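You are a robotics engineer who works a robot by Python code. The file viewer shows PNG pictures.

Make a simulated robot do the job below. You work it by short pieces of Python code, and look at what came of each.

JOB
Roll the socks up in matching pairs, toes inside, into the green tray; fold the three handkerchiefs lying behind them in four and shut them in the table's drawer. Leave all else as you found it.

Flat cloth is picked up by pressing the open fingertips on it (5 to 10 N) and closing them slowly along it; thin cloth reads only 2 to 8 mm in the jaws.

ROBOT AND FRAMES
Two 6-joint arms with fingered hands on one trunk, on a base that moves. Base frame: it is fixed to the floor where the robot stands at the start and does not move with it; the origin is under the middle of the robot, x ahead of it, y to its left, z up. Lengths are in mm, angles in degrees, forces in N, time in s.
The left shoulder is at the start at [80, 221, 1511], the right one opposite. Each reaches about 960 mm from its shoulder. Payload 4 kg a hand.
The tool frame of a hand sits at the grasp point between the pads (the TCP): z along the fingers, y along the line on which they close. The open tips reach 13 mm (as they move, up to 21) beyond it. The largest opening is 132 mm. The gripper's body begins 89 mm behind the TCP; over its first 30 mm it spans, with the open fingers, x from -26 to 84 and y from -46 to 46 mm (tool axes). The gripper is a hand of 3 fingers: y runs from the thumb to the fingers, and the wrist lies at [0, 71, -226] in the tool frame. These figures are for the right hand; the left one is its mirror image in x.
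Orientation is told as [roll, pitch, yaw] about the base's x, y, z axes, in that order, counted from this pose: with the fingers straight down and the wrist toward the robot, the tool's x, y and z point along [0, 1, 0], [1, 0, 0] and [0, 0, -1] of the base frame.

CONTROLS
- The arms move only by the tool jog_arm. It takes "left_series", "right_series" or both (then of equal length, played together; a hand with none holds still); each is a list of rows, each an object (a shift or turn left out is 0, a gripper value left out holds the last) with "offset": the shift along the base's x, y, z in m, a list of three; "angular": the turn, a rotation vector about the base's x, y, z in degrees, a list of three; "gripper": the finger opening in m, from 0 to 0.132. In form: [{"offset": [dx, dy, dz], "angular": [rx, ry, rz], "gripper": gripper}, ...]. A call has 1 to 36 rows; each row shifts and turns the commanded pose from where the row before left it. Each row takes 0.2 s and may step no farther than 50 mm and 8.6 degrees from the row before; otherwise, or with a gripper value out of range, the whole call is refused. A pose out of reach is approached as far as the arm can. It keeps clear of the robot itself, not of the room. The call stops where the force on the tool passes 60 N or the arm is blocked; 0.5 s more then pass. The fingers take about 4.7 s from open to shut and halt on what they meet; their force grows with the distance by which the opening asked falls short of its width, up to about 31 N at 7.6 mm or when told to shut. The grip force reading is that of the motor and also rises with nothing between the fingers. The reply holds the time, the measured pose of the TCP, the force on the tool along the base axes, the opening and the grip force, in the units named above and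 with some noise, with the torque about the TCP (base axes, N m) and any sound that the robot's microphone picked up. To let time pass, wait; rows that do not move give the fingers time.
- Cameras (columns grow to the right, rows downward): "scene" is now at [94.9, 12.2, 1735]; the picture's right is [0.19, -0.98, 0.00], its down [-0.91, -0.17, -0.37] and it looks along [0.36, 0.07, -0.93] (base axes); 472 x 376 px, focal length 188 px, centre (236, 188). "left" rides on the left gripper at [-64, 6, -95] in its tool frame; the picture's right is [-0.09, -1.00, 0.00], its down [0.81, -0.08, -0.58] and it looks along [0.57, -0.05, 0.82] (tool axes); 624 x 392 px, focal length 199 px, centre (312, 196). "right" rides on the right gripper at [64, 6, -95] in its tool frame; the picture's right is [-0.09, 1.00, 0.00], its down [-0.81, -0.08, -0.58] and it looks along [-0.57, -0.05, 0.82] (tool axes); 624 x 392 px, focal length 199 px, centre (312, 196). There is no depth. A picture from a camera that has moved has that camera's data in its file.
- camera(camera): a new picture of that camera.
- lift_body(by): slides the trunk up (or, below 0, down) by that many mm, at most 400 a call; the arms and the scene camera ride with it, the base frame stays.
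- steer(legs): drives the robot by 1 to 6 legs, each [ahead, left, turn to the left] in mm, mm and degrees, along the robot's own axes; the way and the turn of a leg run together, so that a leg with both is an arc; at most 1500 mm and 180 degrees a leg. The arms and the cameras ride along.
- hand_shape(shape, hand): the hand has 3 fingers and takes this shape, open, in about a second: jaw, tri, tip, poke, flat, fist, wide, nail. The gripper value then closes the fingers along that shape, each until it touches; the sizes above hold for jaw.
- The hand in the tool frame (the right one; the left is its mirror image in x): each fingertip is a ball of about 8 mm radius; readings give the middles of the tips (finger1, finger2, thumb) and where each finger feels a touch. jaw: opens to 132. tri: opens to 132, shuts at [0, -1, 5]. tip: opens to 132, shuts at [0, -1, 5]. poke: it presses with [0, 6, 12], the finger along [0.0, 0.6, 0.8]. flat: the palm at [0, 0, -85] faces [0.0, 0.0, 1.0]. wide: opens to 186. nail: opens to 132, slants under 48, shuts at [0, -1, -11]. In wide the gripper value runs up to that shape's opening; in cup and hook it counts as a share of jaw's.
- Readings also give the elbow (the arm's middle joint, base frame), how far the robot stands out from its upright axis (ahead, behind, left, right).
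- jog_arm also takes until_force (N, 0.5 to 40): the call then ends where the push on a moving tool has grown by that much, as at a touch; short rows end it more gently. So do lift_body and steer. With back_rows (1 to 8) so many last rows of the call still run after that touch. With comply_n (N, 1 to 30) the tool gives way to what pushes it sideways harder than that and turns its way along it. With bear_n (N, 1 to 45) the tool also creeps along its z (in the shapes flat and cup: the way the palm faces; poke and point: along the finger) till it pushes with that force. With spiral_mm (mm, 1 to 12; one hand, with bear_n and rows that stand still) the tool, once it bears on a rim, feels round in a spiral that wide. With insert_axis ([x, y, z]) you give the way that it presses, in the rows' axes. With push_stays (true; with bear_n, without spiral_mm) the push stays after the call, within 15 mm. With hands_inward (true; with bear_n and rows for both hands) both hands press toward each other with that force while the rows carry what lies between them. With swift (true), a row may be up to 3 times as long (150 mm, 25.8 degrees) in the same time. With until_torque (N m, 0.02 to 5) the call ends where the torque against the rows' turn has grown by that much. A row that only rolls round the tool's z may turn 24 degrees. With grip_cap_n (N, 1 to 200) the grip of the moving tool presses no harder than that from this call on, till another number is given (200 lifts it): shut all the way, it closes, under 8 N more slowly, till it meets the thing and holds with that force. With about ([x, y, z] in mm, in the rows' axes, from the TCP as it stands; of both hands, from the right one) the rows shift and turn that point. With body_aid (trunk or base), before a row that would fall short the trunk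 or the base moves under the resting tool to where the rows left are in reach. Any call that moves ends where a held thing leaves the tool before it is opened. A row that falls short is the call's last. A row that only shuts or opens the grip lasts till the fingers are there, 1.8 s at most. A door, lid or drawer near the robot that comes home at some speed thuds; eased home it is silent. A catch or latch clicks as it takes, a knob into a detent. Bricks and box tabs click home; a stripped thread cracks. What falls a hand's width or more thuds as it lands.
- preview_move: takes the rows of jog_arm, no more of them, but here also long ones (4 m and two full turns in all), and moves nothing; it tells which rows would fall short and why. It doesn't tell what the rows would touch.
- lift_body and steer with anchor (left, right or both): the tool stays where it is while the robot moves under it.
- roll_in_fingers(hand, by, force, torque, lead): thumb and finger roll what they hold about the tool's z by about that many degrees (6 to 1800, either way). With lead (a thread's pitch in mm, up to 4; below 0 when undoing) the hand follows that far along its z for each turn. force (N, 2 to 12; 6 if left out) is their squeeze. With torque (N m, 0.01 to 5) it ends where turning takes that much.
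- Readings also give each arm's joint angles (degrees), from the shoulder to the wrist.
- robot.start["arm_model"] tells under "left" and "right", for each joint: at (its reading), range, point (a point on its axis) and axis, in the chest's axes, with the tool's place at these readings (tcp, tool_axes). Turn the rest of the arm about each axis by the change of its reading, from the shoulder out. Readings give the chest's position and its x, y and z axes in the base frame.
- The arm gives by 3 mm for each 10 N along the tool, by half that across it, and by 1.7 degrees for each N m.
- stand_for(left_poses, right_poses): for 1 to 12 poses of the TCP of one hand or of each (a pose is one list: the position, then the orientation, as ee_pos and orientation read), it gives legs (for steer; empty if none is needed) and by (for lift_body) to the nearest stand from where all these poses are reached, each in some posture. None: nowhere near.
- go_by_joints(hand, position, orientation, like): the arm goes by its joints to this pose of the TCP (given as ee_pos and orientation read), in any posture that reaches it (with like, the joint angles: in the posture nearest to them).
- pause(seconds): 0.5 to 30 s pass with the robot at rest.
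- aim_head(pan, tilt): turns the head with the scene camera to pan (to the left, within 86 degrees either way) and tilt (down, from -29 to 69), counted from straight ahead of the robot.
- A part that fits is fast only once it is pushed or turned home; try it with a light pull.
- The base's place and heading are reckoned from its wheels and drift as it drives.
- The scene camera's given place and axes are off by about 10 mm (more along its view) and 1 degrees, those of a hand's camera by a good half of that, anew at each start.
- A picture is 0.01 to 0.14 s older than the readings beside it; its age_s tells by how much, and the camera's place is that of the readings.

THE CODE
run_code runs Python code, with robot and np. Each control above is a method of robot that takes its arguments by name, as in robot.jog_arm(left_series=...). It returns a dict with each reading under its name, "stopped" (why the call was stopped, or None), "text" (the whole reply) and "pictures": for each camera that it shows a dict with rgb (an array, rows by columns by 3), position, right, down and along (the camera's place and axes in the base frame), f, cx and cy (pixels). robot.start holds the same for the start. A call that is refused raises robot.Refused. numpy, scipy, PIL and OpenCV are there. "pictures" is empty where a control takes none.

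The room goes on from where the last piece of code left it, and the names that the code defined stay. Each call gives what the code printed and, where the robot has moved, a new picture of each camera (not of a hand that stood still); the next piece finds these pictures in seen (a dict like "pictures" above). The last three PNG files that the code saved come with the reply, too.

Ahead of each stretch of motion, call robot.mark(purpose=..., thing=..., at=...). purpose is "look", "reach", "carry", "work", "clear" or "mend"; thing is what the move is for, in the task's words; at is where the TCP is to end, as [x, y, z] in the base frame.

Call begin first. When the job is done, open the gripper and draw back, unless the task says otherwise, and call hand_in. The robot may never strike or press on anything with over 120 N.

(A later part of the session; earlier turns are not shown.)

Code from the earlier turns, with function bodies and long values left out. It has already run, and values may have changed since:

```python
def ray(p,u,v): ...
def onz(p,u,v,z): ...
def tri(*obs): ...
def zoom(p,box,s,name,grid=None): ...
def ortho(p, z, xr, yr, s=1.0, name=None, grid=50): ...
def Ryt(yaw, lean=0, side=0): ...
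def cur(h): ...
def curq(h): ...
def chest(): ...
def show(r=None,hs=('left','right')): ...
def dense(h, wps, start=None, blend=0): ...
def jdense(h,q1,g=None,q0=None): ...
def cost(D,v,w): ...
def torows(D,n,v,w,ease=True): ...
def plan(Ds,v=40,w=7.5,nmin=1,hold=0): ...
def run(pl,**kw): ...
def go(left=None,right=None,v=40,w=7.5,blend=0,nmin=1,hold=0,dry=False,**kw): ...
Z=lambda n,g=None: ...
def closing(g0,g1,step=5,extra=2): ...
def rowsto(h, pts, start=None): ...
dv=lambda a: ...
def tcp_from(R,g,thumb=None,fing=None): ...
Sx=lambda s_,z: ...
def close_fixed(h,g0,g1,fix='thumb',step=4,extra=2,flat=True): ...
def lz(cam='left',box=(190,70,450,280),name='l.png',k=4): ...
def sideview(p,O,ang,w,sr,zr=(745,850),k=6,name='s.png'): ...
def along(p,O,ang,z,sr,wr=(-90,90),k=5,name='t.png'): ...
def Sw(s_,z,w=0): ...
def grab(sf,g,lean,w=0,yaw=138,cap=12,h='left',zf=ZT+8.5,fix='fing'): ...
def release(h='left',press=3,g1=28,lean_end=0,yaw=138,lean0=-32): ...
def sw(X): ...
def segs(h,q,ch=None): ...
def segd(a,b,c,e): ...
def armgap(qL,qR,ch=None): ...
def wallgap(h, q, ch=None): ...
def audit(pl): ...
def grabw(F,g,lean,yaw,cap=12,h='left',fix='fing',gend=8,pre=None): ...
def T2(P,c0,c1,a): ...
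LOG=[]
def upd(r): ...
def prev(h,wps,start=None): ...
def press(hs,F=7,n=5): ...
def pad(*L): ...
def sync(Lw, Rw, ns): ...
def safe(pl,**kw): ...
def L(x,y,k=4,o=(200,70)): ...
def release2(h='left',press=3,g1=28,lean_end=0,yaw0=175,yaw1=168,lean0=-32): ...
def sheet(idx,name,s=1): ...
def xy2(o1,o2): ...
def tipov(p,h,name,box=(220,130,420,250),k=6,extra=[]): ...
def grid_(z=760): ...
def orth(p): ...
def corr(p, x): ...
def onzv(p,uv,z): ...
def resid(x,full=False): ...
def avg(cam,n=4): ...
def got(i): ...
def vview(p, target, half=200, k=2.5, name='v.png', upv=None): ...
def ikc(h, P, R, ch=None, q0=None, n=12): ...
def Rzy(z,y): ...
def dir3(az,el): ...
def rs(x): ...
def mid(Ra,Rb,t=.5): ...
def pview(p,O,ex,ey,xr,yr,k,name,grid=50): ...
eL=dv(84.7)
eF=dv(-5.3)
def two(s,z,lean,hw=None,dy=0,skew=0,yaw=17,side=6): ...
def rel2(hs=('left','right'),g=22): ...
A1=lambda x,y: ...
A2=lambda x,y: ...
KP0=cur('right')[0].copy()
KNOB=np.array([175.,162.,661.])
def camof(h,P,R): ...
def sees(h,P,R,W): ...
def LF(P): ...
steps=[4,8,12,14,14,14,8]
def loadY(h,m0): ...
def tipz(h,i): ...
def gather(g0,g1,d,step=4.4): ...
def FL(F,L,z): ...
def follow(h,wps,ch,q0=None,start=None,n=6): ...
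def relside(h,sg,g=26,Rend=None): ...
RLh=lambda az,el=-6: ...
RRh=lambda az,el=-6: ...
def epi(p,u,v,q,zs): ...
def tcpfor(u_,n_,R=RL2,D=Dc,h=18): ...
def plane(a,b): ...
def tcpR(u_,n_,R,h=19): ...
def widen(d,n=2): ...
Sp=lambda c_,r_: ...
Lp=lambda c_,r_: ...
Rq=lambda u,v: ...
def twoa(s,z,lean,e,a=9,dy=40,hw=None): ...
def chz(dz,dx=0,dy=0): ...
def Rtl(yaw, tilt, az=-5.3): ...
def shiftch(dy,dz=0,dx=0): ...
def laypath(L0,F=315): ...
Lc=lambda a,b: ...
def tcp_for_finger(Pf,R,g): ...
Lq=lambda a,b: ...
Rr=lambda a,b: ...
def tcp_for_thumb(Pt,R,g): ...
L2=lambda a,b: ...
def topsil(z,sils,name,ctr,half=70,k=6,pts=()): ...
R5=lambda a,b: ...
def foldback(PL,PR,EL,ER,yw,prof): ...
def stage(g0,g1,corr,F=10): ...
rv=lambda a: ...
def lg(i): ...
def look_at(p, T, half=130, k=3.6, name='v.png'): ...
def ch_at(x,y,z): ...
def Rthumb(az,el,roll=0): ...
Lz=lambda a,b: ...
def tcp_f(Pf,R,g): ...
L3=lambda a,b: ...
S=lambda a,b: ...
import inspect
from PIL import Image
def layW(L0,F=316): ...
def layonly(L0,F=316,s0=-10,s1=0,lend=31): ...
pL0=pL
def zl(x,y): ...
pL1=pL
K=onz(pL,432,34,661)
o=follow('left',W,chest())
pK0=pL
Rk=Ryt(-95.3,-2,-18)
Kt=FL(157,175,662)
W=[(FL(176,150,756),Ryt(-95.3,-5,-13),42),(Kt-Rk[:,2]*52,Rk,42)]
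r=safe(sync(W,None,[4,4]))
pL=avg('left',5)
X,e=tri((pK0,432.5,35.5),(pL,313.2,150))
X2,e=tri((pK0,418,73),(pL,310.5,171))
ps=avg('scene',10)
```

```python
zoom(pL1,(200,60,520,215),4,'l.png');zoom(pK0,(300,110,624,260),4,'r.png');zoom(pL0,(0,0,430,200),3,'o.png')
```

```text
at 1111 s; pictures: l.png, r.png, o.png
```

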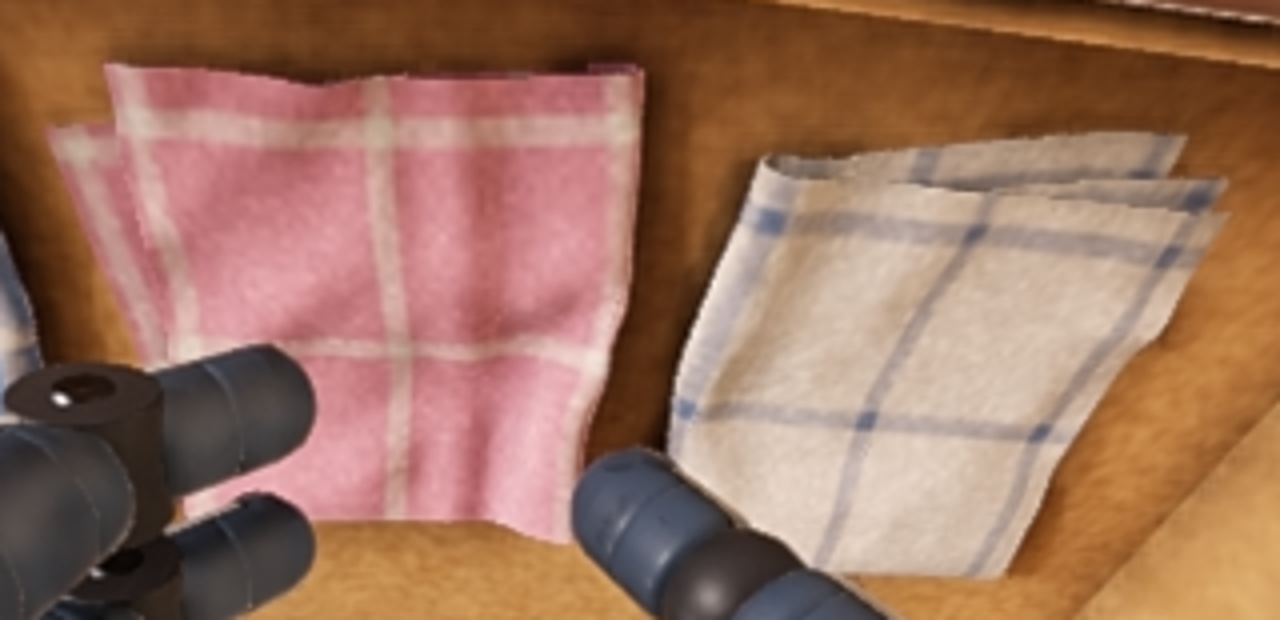

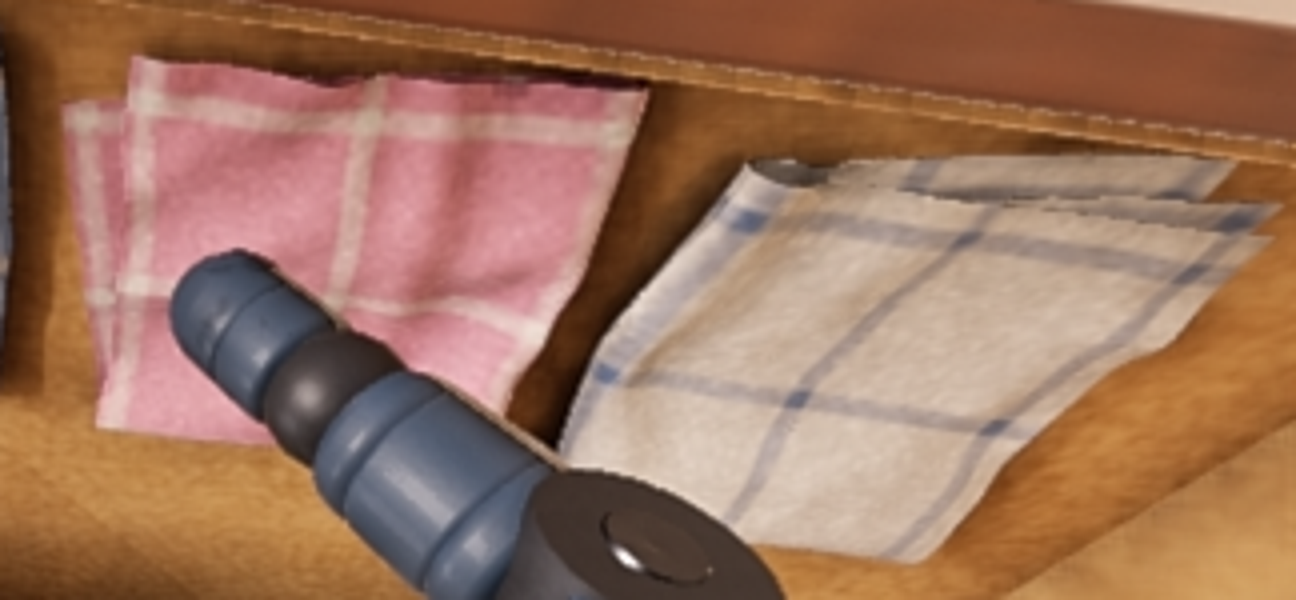

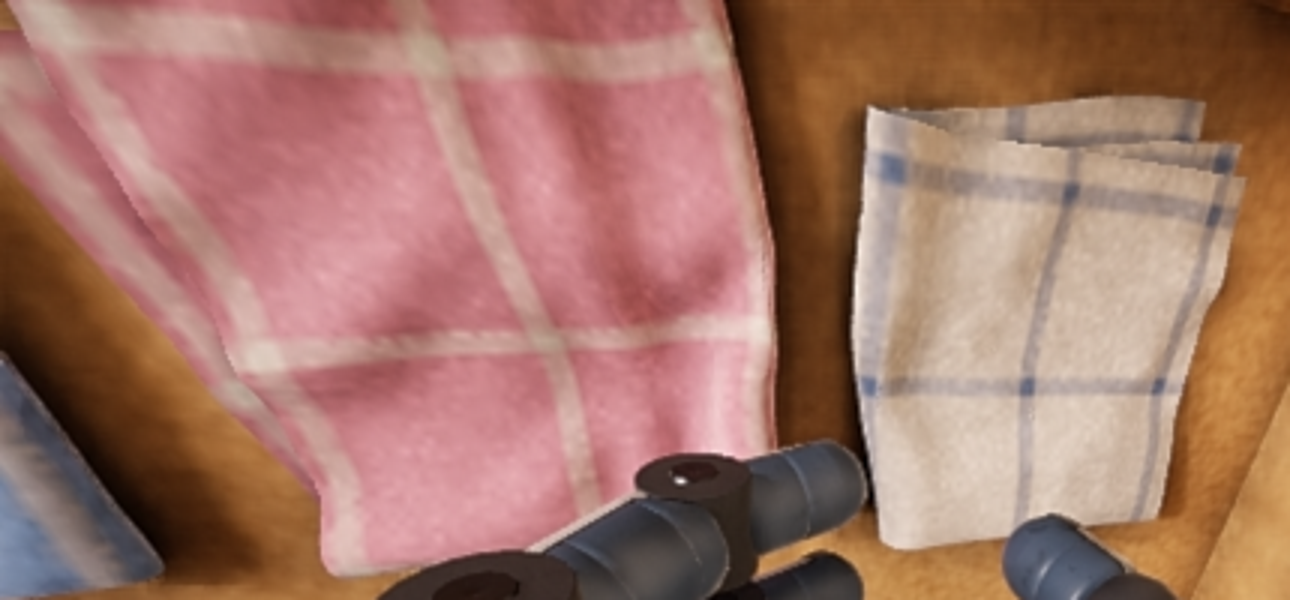

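```python
a=lambda x,y:(pL1,200+x/4,60+y/4);b=lambda x,y:(pK0,300+x/4,110+y/4);c=lambda x,y:(pL0,x/3,y/3)
for nm,obs in dict(w_fold_near=[a(770,222),b(748,221),c(893,168)],w_fold_mid=[a(686,409),b(605,374),c(869,386)],w_mid=[a(868,420),b(797,398),c(1028,386)],
   p_fold_near=[a(622,128),b(612,132),c(708,48)],p_fold_mid=[a(595,357),b(530,330),c(755,328)],p_mid=[a(398,350),b(340,303),c(548,340)],p_nearcross=[a(378,128),b(365,122),c(428,55)]).items():
    X,e=tri(*obs);print(nm,X.round(),np.round(e,1))
```

```text
w_fold_near [295. 272. 630.] [0.2 0.4 0.6]
w_fold_mid [361. 263. 625.] [0.  0.4 0.4]
w_mid [369. 331. 621.] [0.1 0.4 0.3]
p_fold_near [270. 225. 630.] [0.7 0.5 0.4]
p_fold_mid [335. 225. 636.] [0.9 0.7 0.3]
p_mid [335. 165. 628.] [1.3 0.8 0.7]
p_nearcross [273. 161. 622.] [0.7 0.8 0.3]
at 1111 s; pictures: none, as the robot has not moved
```

```python
Kt=FL(157,175.5,661)
P0,R0=cur('left')
pts=[(P0+(Kt-P0)*t,Rk,g) for t,g in ((.25,42),(.6,40),(.87,38),(1,36))]
r=upd(robot.jog_arm(left_series=rowsto('left',pts)));show(r,('left',))
if not r['stopped'] and np.linalg.norm(r['left_wrist_force'])<6:
    r=upd(robot.jog_arm(left_series=closing(36,0,6,2),grip_cap_n=200));show(r,('left',))
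pL=avg('left',3);Image.fromarray(pL['rgb']).resize((1248,784),Image.LANCZOS).save('l.png')
print([LF(tipz('left',i)).tolist()+[tipz('left',i)[2]] for i in range(3)])
```

```text
t 1112.7 stopped None
  left [172.1, 160.6, 661.3] [17.8, -1.9, -96.2] F [1.4, 0.8, -0.1] gap 35.4 gf 0.1 q [-72, -27, 0, 86, -25, -94, -5]
t 1114.8 stopped None
  left [172.0, 163.0, 660.8] [17.8, -1.7, -96.5] F [2.6, 4.6, 0.0] gap 24.4 gf 31.1 q [-72, -27, 0, 86, -25, -94, -5]
   left_touch [[-5.7, 12.0, 9.2], [8.9, 15.2, 5.4], [-0.8, -12.4, 4.5]]
[[145.3, 163.9, np.float64(655.0)], [168.8, 158.2, np.float64(661.4)], [156.8, 195.6, np.float64(657.9)]]
at 1115 s; pictures: scene, left, l.png
```

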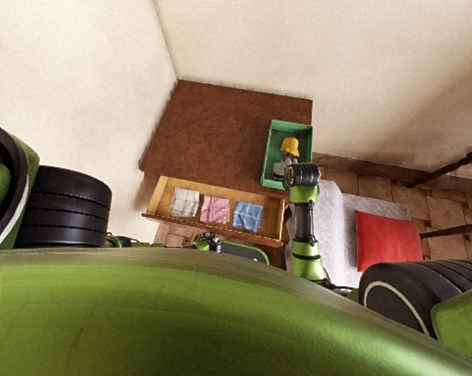

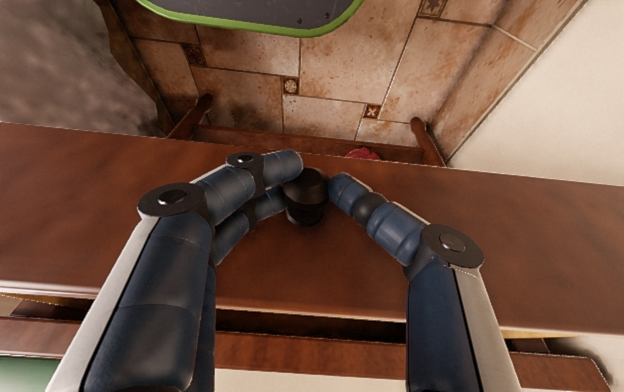

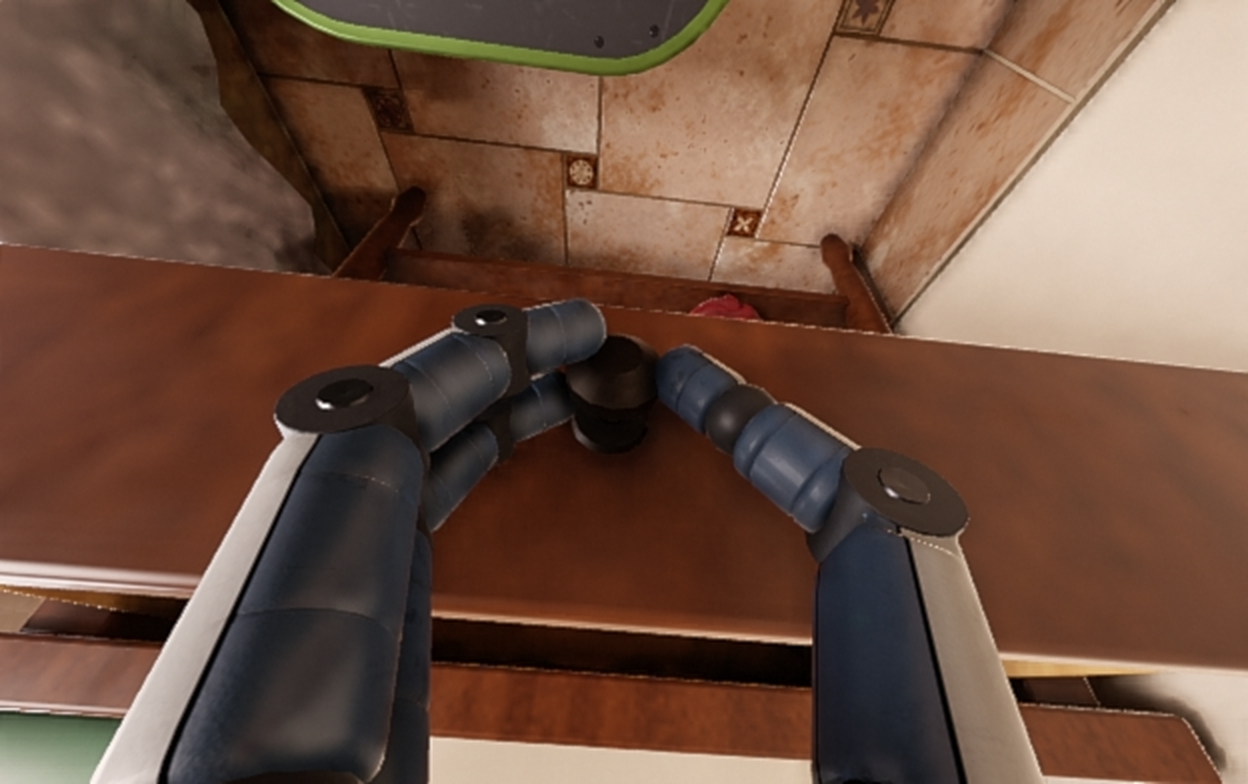

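```python
P0,R0=cur('left');Pk0=P0.copy()
robot.mark(purpose='work',thing='drawer: push shut',at=(P0+eF*257).tolist())
st_=np.array([4,8,12,16,19,20,20,20,20,20,18,16,14,11,8,5]);print(st_.sum())
cs=np.cumsum(st_)
pts=[(P0+eF*s+eL*min(2,s/10),Ryt(-95.3,-2,-18-18*min(1,s/210)),None) for s in cs]
r=safe({'left_series':rowsto('left',pts)});show(r,('left',))
print('moved',LF(cur('left')[0])-LF(Pk0))
pL=avg('left',3);Image.fromarray(pL['rgb']).resize((1248,784),Image.LANCZOS).save('l.png')
```

```text
231
rows 16 min arm gap 218 (row 15), wall gap 204, min z L 661 R 966
t 1118.7 stopped None
  left [391.2, 142.5, 660.1] [35.0, -1.6, -97.2] F [-20.8, -2.4, 2.0] gap 24.0 gf 31.2 q [-31, -10, 0, 68, -56, -67, -18]
   left_touch [[-7.5, 14.6, 9.6], [10.3, 17.7, 5.7], [-0.7, -8.7, 2.9]]
moved [ 2.202e+02 -2.000e-01]
at 1119 s; pictures: scene, left, l.png
```

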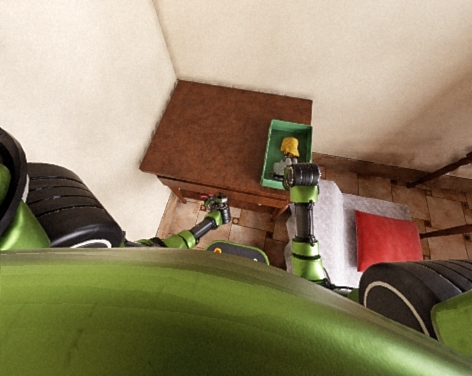

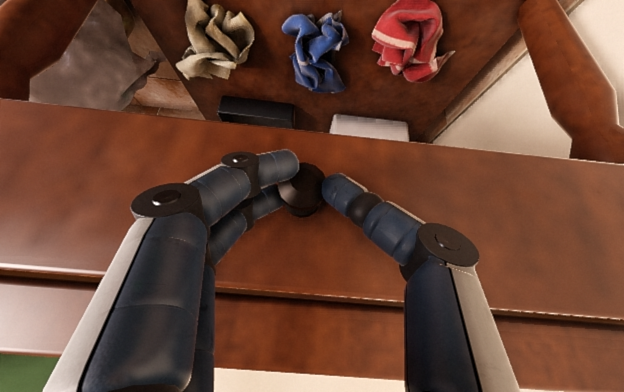

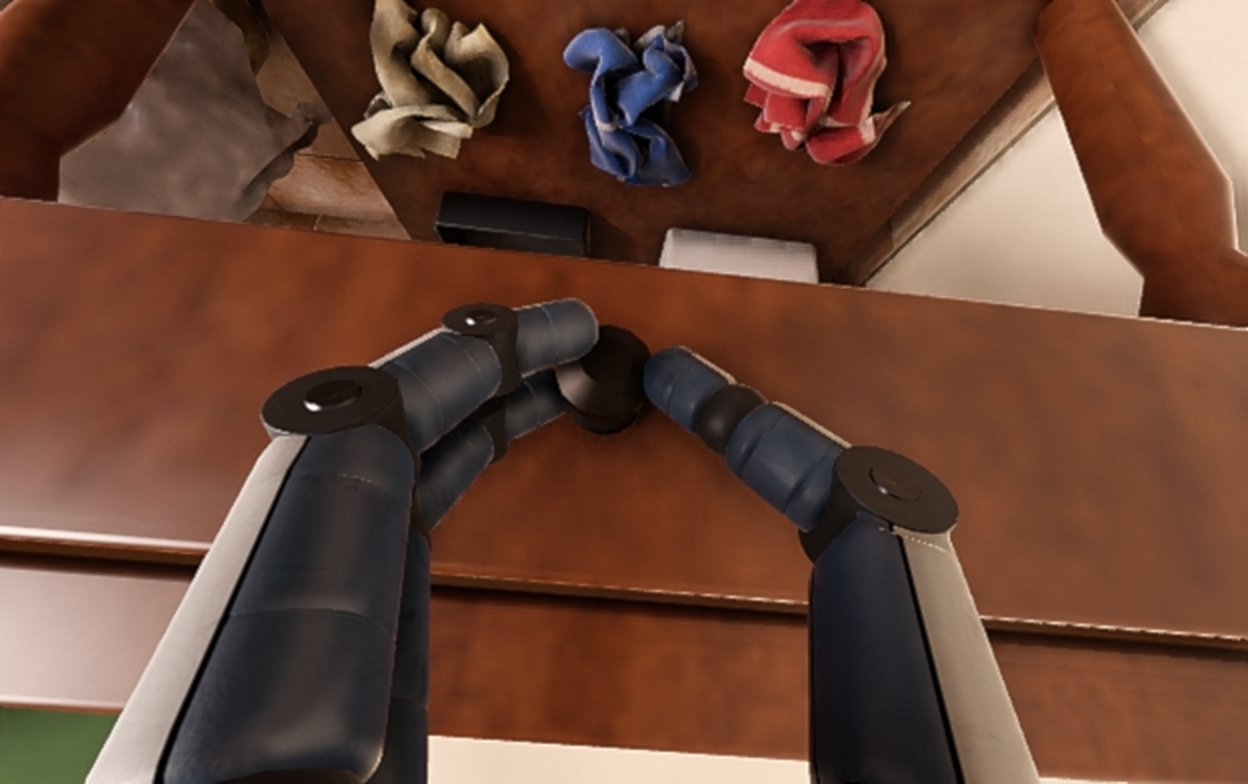

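```python
rows=[{'offset':(eF*d/1000).tolist()} for d in (4,5,5,5,5,4,3,3,3,3,3,3,3,3)]
r=upd(robot.jog_arm(left_series=rows,until_force=9));show(r,('left',))
print('moved',LF(cur('left')[0])-LF(Pk0),LF(cur('left')[0]))
pL=avg('left',3);Image.fromarray(pL['rgb']).resize((1248,784),Image.LANCZOS).save('l.png')
```

```text
>> stopped in row 11 (left hand): the force on the tool changed by as much as was asked; the commanded pose now lies on the row's line, as far along as the tool got
t 1121.5 stopped stopped in row 11 (left hand): the force on the tool changed by as much as was asked; the commanded pose now lies on the row's line, as far along as the tool got
  left [424.1, 139.2, 659.9] [34.4, -1.7, -98.0] F [-2.8, 2.2, 6.8] gap 24.2 gf 31.4 q [-28, -7, 0, 65, -57, -64, -22]
   left_touch [[-7.1, 14.8, 8.3], [10.5, 17.1, 6.1], [-1.1, -9.0, 2.8]]
moved [253.2  -0.4] [409.4 177.8]
at 1122 s; pictures: scene, left, l.png
```

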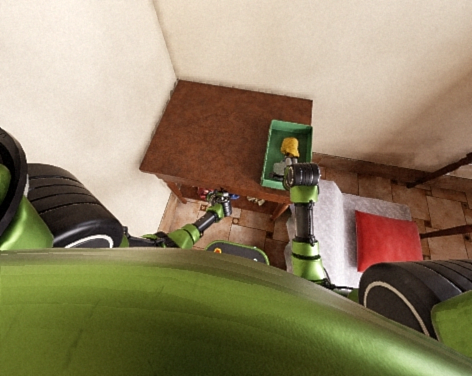

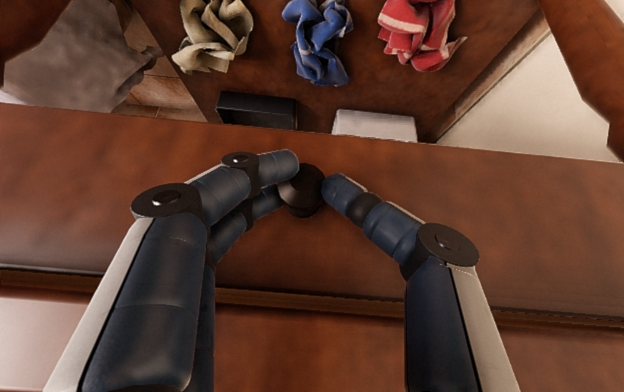

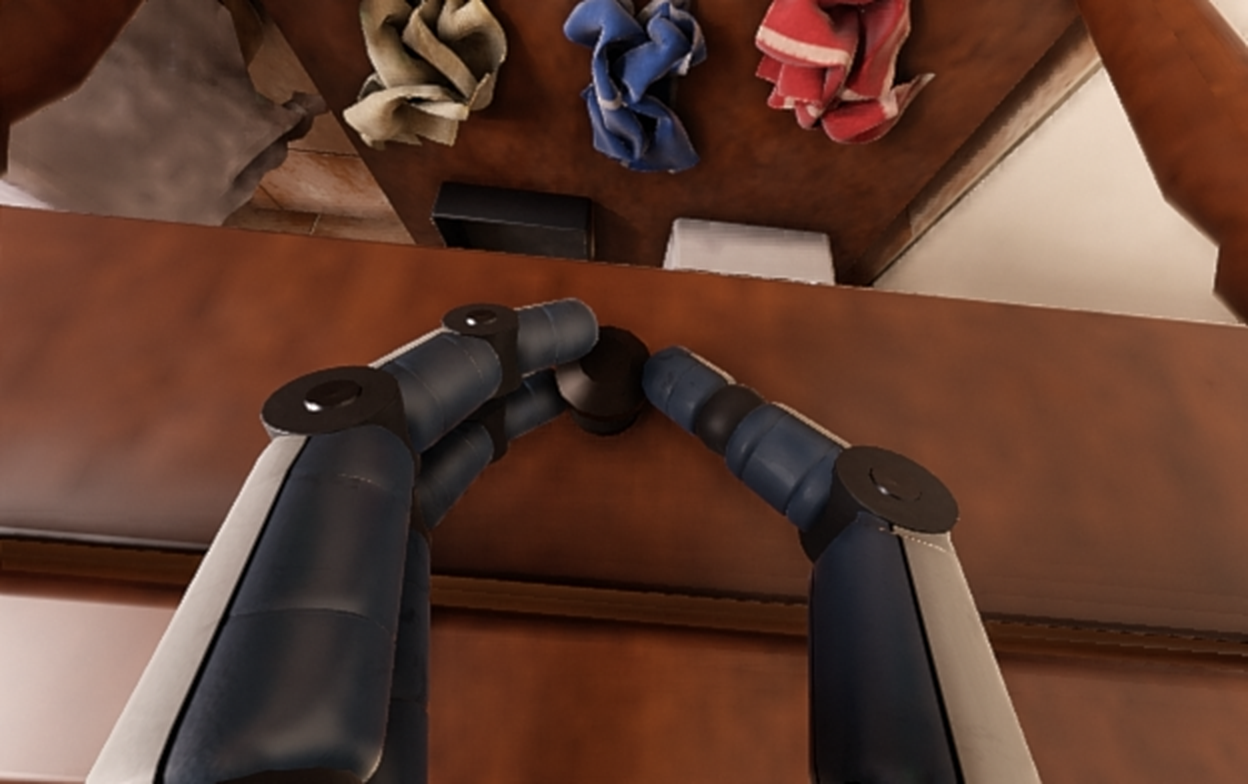

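```python
print('KNOB',KNOB,'KP0',KP0,LF(KP0) if np.ndim(KP0)==1 else '', 'steps',steps)
pL=avg('left',6)
cands=[(k,v) for k,v in globals().items() if isinstance(v,dict) and 'rgb' in v and 'position' in v]
for k,v in cands: print(k,np.round(v['position']),np.round(v['along'],2),v['rgb'].shape)
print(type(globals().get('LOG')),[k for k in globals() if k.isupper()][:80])
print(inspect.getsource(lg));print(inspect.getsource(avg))
```

```text
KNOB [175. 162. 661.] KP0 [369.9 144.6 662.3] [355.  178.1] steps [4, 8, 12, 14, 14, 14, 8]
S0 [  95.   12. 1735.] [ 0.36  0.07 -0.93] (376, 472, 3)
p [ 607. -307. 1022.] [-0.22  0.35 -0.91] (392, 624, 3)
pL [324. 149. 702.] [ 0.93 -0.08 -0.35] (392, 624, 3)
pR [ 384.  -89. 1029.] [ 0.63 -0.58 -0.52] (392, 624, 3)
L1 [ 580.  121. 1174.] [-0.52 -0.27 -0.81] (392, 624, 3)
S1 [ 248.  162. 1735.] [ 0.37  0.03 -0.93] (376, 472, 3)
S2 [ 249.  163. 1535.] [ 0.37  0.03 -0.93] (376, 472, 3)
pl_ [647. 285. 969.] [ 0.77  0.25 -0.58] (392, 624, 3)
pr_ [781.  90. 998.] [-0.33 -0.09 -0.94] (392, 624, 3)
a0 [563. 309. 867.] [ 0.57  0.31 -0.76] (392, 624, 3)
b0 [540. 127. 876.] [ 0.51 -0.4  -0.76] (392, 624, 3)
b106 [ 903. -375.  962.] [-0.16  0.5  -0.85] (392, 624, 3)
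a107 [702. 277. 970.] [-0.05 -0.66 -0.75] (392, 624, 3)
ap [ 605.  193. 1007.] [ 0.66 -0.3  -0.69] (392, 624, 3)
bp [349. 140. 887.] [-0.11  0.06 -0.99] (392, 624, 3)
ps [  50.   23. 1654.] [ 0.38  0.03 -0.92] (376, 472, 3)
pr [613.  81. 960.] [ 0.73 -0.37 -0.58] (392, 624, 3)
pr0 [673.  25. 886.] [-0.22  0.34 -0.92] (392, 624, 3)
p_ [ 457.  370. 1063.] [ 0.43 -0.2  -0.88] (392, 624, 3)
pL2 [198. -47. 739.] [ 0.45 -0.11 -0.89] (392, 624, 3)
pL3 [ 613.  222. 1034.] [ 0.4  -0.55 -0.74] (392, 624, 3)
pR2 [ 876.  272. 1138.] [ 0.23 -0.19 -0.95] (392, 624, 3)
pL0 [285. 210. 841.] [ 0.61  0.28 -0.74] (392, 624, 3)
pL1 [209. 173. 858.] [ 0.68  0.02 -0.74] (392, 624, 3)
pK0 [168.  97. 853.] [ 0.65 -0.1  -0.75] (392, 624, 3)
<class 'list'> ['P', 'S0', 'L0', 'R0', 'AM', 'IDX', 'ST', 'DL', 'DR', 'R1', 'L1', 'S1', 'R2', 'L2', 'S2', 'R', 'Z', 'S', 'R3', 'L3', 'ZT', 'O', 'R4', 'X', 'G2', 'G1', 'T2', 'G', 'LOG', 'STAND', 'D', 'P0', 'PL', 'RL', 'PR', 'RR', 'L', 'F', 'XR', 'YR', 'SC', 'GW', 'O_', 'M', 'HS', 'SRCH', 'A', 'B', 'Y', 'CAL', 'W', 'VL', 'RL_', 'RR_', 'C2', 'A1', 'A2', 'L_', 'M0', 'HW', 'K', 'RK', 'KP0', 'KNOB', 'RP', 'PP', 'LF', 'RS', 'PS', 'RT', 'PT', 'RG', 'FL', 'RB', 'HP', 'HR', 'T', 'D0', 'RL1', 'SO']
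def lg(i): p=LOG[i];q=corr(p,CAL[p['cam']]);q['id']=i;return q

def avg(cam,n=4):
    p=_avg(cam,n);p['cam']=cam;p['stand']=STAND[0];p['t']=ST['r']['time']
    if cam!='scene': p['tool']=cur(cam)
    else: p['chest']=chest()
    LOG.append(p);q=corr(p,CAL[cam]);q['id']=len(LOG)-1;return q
at 1122 s; pictures: none, as the robot has not moved
```

```python
for i,p in enumerate(LOG):
    P=p['position']
    if p['cam']!='scene' and P[0]<470 and P[2]<900 and p['t']<700: print(i,p['cam'],p['t'],p['stand'],np.round(P),np.round(p['along'],2),np.round(p['tool'][0]))
```

```text
172 right 516.4 6 [344. 142. 879.] [-0.11  0.06 -0.99] [334. 150. 766.]
175 right 517.7 6 [383. 136. 838.] [-0.05  0.05 -1.  ] [380. 142. 725.]
176 right 521.5 6 [411. 133. 776.] [ 0.13  0.04 -0.99] [428. 138. 664.]
177 right 525.6 6 [341. 140. 779.] [ 0.15  0.04 -0.99] [360. 145. 667.]
179 right 529.0 6 [368. 134. 768.] [-0.15  0.07 -0.99] [353. 142. 656.]
181 right 529.0 6 [368. 134. 768.] [-0.15  0.07 -0.99] [353. 142. 656.]
183 right 532.6 6 [387. 135. 774.] [-0.17  0.07 -0.98] [369. 143. 662.]
184 right 537.6 6 [269. 148. 776.] [-0.16  0.07 -0.98] [253. 156. 664.]
247 left 658.1 6 [375.  47. 891.] [-0.5  -0.04 -0.86] [319.  42. 792.]
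250 left 661.3 6 [394. 178. 792.] [-0.59 -0.27 -0.76] [329. 146. 704.]
253 left 665.7 6 [406. 274. 721.] [-0.62 -0.47 -0.63] [338. 219. 648.]
256 left 668.8 6 [409. 309. 822.] [-0.6  -0.31 -0.74] [343. 272. 736.]
258 left 668.8 6 [409. 309. 822.] [-0.6  -0.31 -0.74] [343. 272. 736.]
at 1122 s; pictures: none, as the robot has not moved
```

```python
for i,n in ((172,'l.png'),(175,'r.png')):
    Image.fromarray(lg(i)['rgb']).resize((1248,784),Image.LANCZOS).save(n)
Image.fromarray(pL['rgb']).resize((1248,784),Image.LANCZOS).save('o.png')
```

```text
at 1122 s; pictures: l.png, r.png, o.png
```

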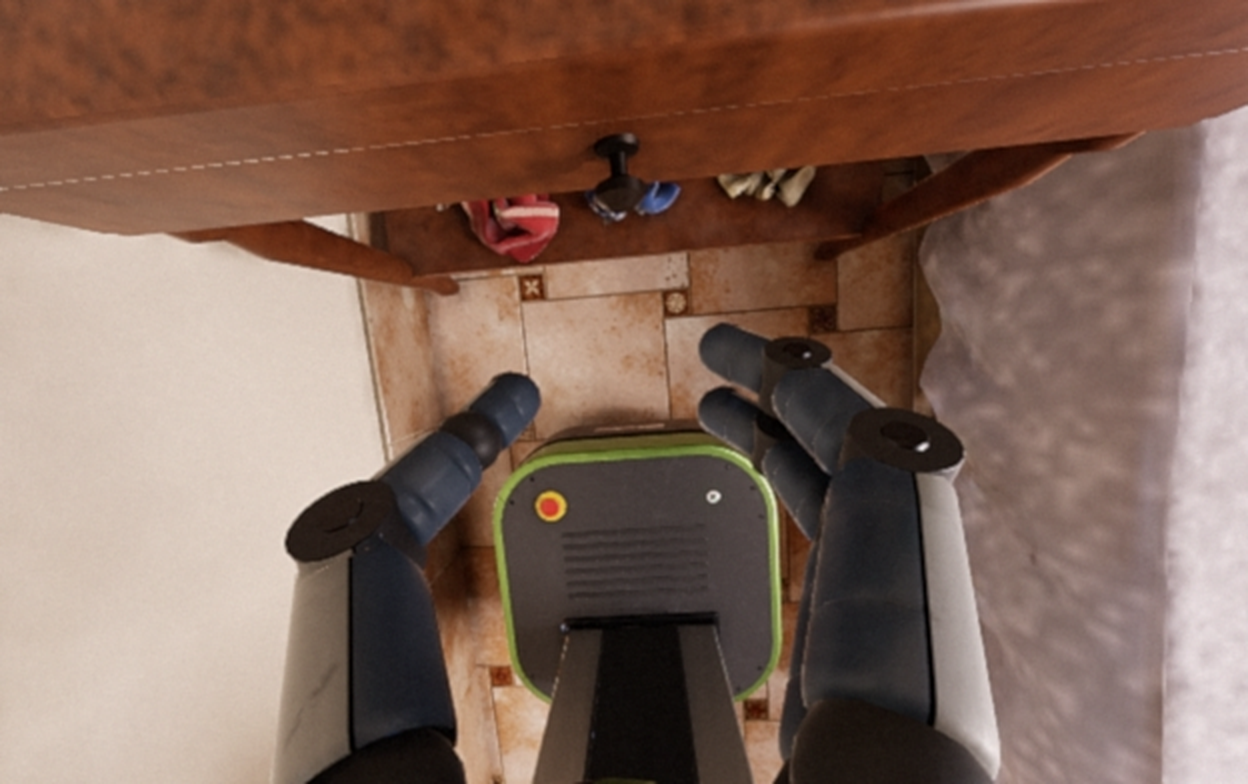

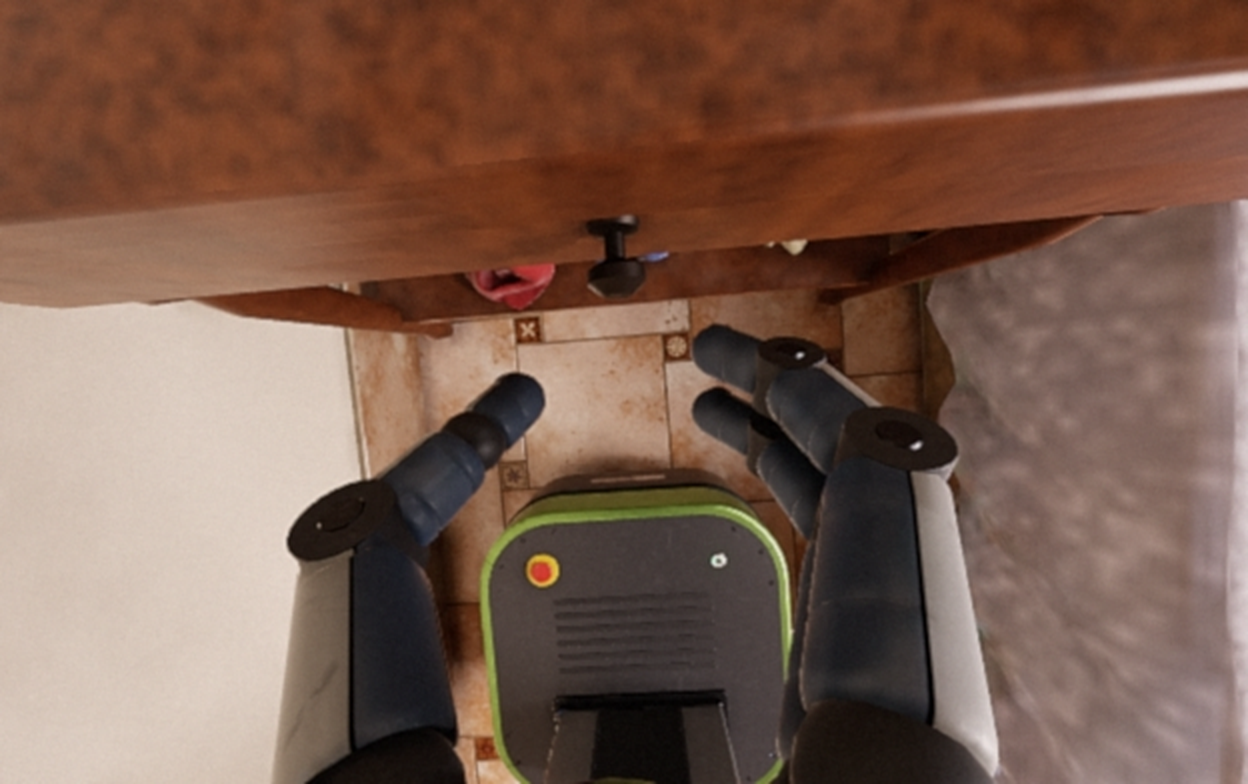

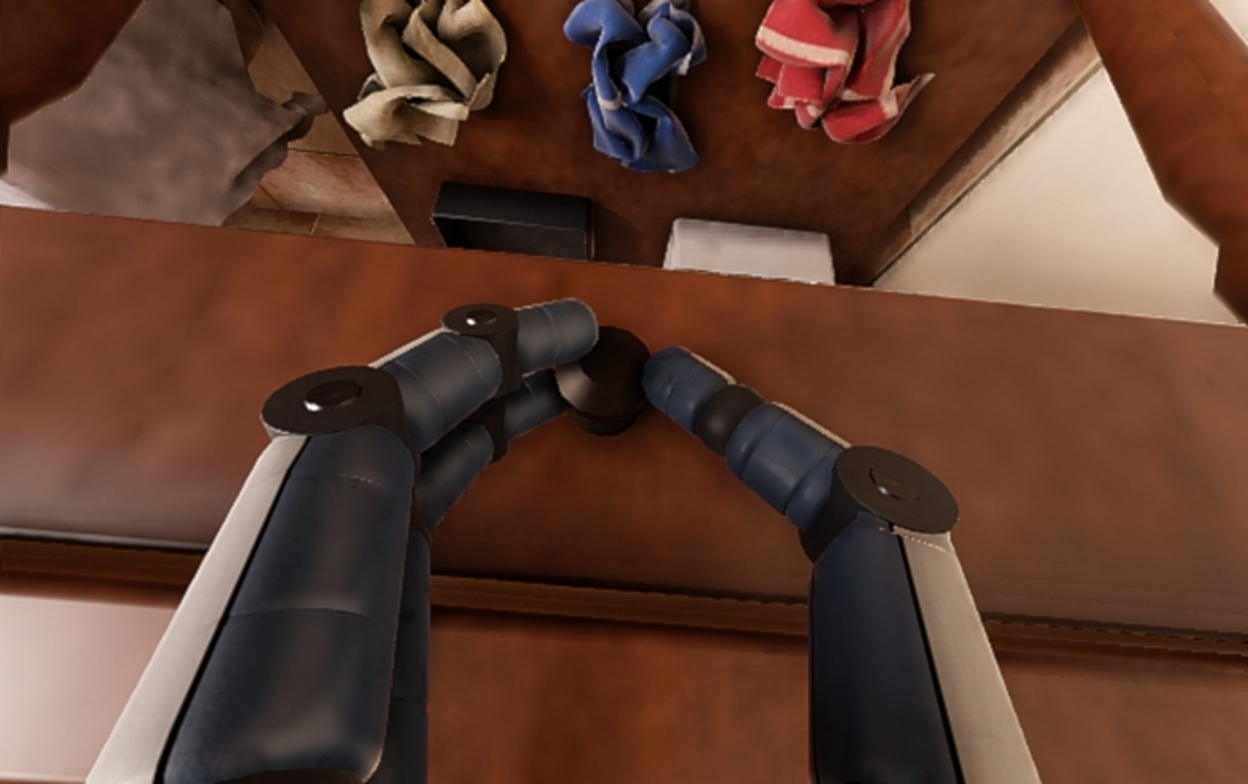

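```python
def lineFZ(*obs):
    A=[];b=[]
    for p,u,v in obs:
        o,d=ray(p,u,v);f=LF(o)[0];df=d@eF;n=np.array([d[2],-df]);n/=np.linalg.norm(n)
        A.append(n);b.append(n@[f,o[2]])
    s=np.linalg.lstsq(np.array(A),np.array(b),rcond=None)[0];return s.round(1),(np.array(A)@s-b).round(1)
p172,p175=lg(172),lg(175)
print('then knob',[ (LF(X),X[2].round()) for X,e in [tri((p172,309.5,96),(p175,308,137))]],'base',[ (LF(X),X[2].round()) for X,e in [tri((p172,308,73),(p175,306.5,113))]])
print('then lower edge z726',LF(onz(p172,305,60.5,726)),'top edge',LF(onz(p175,305,73,760)),LF(onz(p172,305,23,760)))
print('now lower edge z726',LF(onz(pK0,300,279.5,726)),LF(onz(pL1,300,254.5,726)),'top',LF(onz(pL1,300,286,760)))
print('now lower edge tri',lineFZ((pL1,300,254.5),(pL,300,310.5)))
P,R=cur('left')
for z in (658,660): print('now knob',LF(onz(pL,301.5,188,z)))
```

```text
then knob [(array([420.6, 177.3]), np.float64(648.0))] base [(array([438.8, 176.5]), np.float64(662.0))]
then lower edge z726 [418.  176.9] top edge [420.1 171.9] [420.5 174.1]
now lower edge z726 [421.2 100.2] [410.2 201.3] top [420.2 202.4]
now lower edge tri (array([419.4, 720.4]), array([-0., -0.]))
now knob [415.2 172. ]
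now knob [410.3 172.3]
at 1122 s; pictures: none, as the robot has not moved
```

```python
P0,R0=cur('left');PR,RR_c=cur('right')
Lend=FL(290,235,830)
robot.mark(purpose='clear',thing='drawer knob',at=Lend.tolist())
r=upd(robot.jog_arm(left_series=[{'gripper':g/1000} for g in (12,24,32,40)]));show(r,('left',))
P0,R0=cur('left')
Lw=[(P0-R0[:,2]*55-eF*6,R0,48),(Lend,Ryt(-88,-4,-28),70)]
Rw=[(PR+np.array([-15,-2,4]),RR_c,48),(PR+np.array([-60,-10,15]),RR_c,70)]
print(follow('left',[w[:2] for w in Lw],chest()),follow('right',[w[:2] for w in Rw],chest()))
if r['left_finger_gap']>34:
    r=safe(sync(Lw,Rw,[4,6]));show(r)
pL=avg('left',5);Image.fromarray(pL['rgb']).resize((1248,784),Image.LANCZOS).save('l.png')
pR=avg('right',5);Image.fromarray(pR['rgb']).resize((1248,784),Image.LANCZOS).save('r.png')
ps=avg('scene',8);zoom(ps,(110,50,400,270),4,'s.png')
```

```text
t 1124.7 stopped None
  left [423.6, 138.9, 660.8] [33.9, -1.7, -98.7] F [2.5, 1.3, -0.3] gap 39.2 gf 0.1 q [-27, -7, 0, 66, -56, -64, -23]
[([-30, -16, 0, 83, -53, -70, -28], True, 45), ([-27, -33, 0, 118, -44, -88, -42], True, 27)] [([-14, -12, 0, 125, -2, -99, 7], True, 16), ([-13, -19, 0, 132, -2, -100, 7], True, 15)]
rows 12 min arm gap 194 (row 6), wall gap 253, min z L 664 R 966
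t 1128.2 stopped None
  left [312.4, 207.7, 828.0] [28.8, -3.4, -88.6] F [2.7, 1.3, -0.5] gap 69.3 gf 0.2 q [-28, -33, 0, 117, -45, -89, -40]
  right [399.1, -169.7, 980.8] [-0.3, -53.8, -0.1] F [-1.1, 1.1, 0.7] gap 69.3 gf 0.2 q [-14, -19, 0, 132, -2, -100, 7]
at 1128 s; pictures: scene, right, left, l.png, r.png, s.png
```

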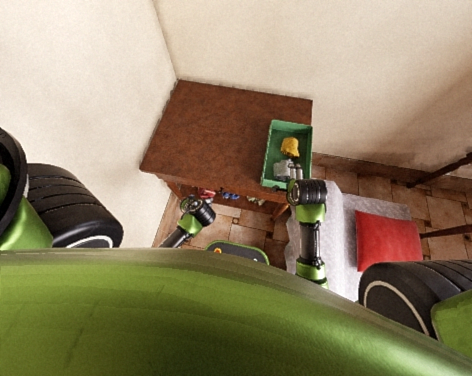

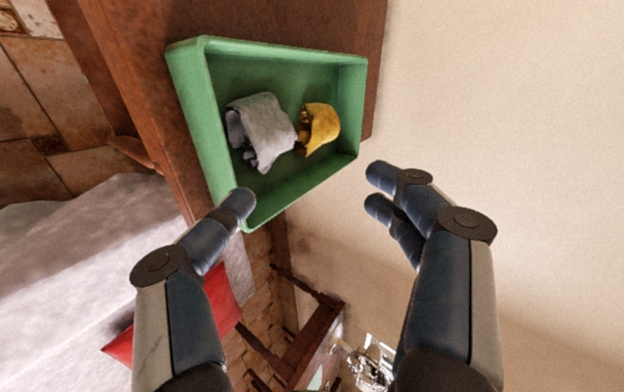

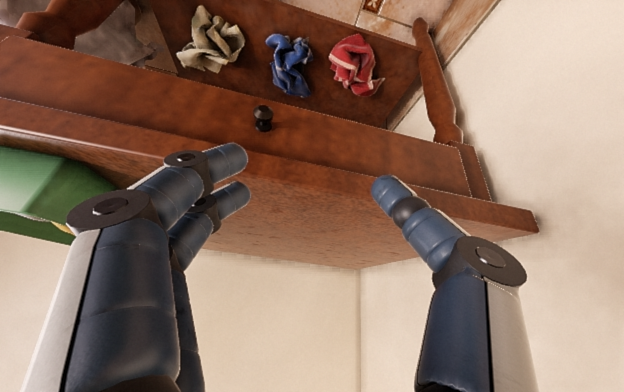

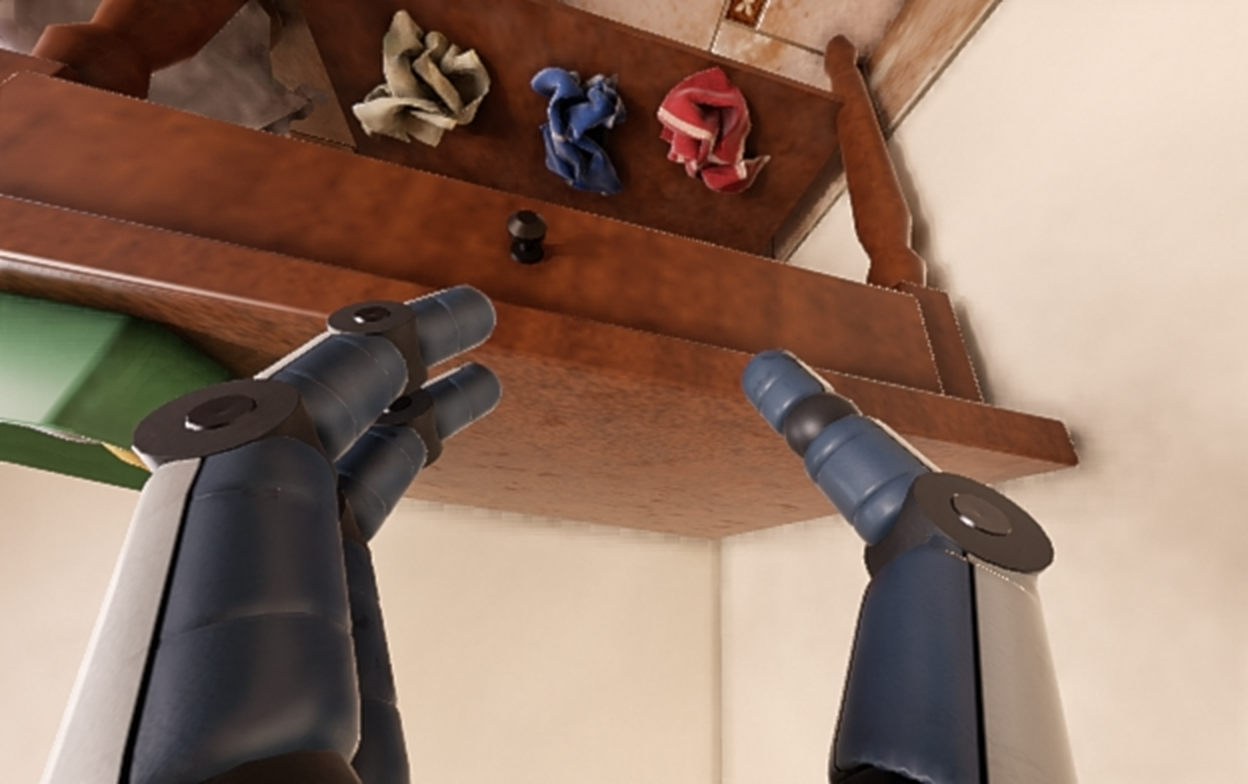

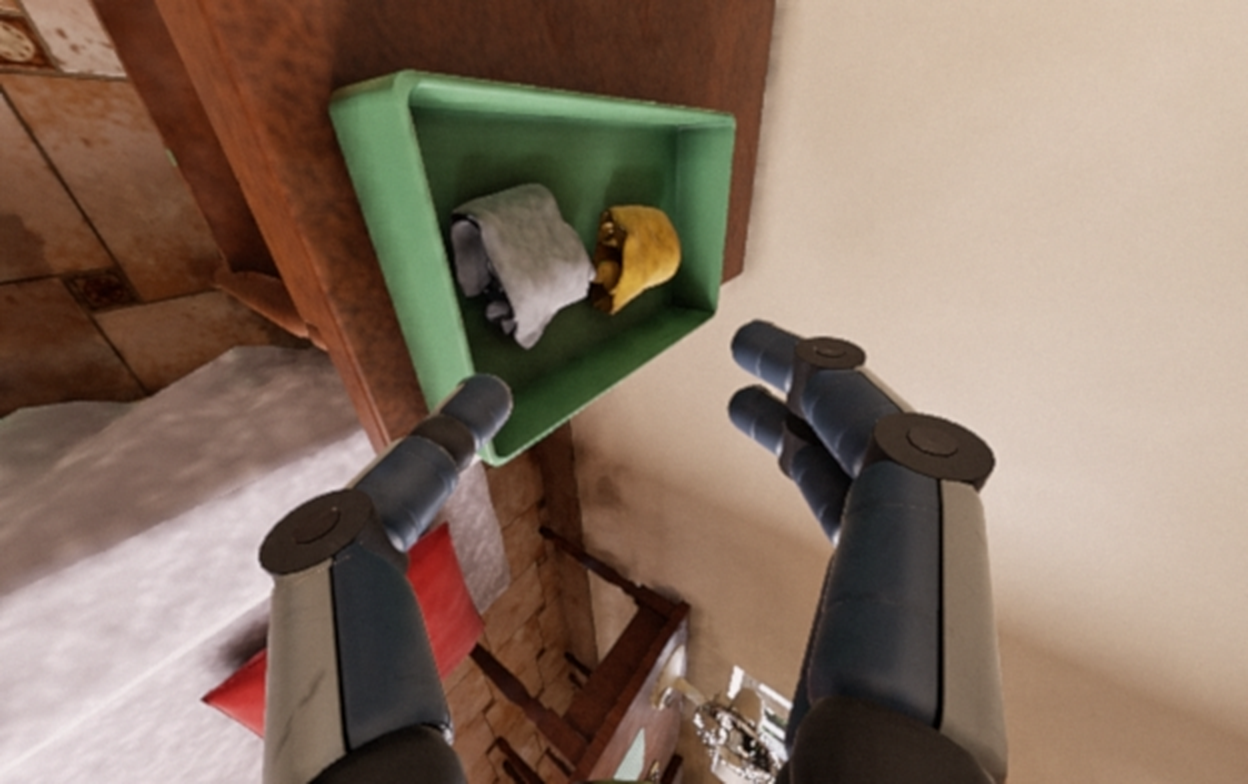

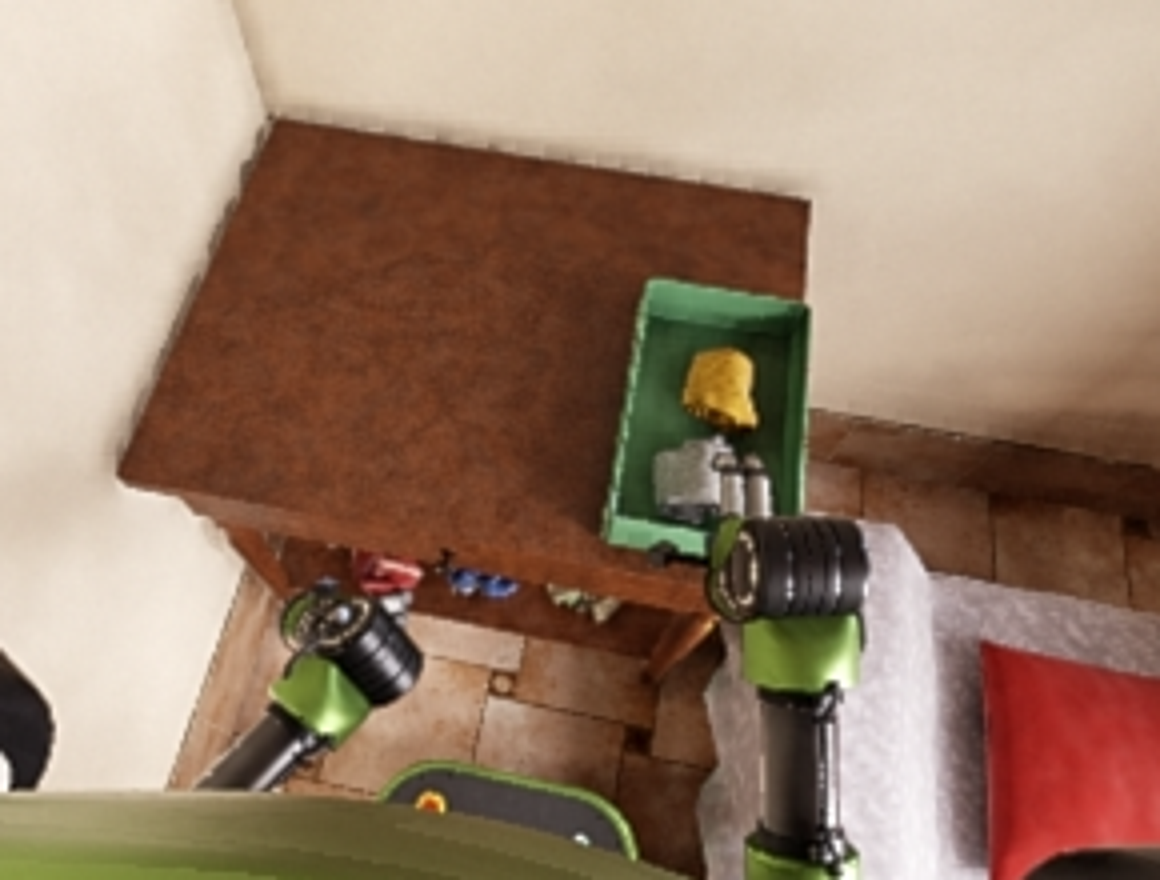

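```python
p0=robot.start['pictures']['scene']
A=ortho(p0,800,(300,1200),(-500,650),0.62,None);B=ortho(ps,800,(300,1200),(-500,650),0.62,None)
Image.fromarray(np.hstack([A,B])).save('o.png')
zoom(pR,(200,70,370,190),7,'r.png')
```

```text
at 1128 s; pictures: o.png, r.png
```

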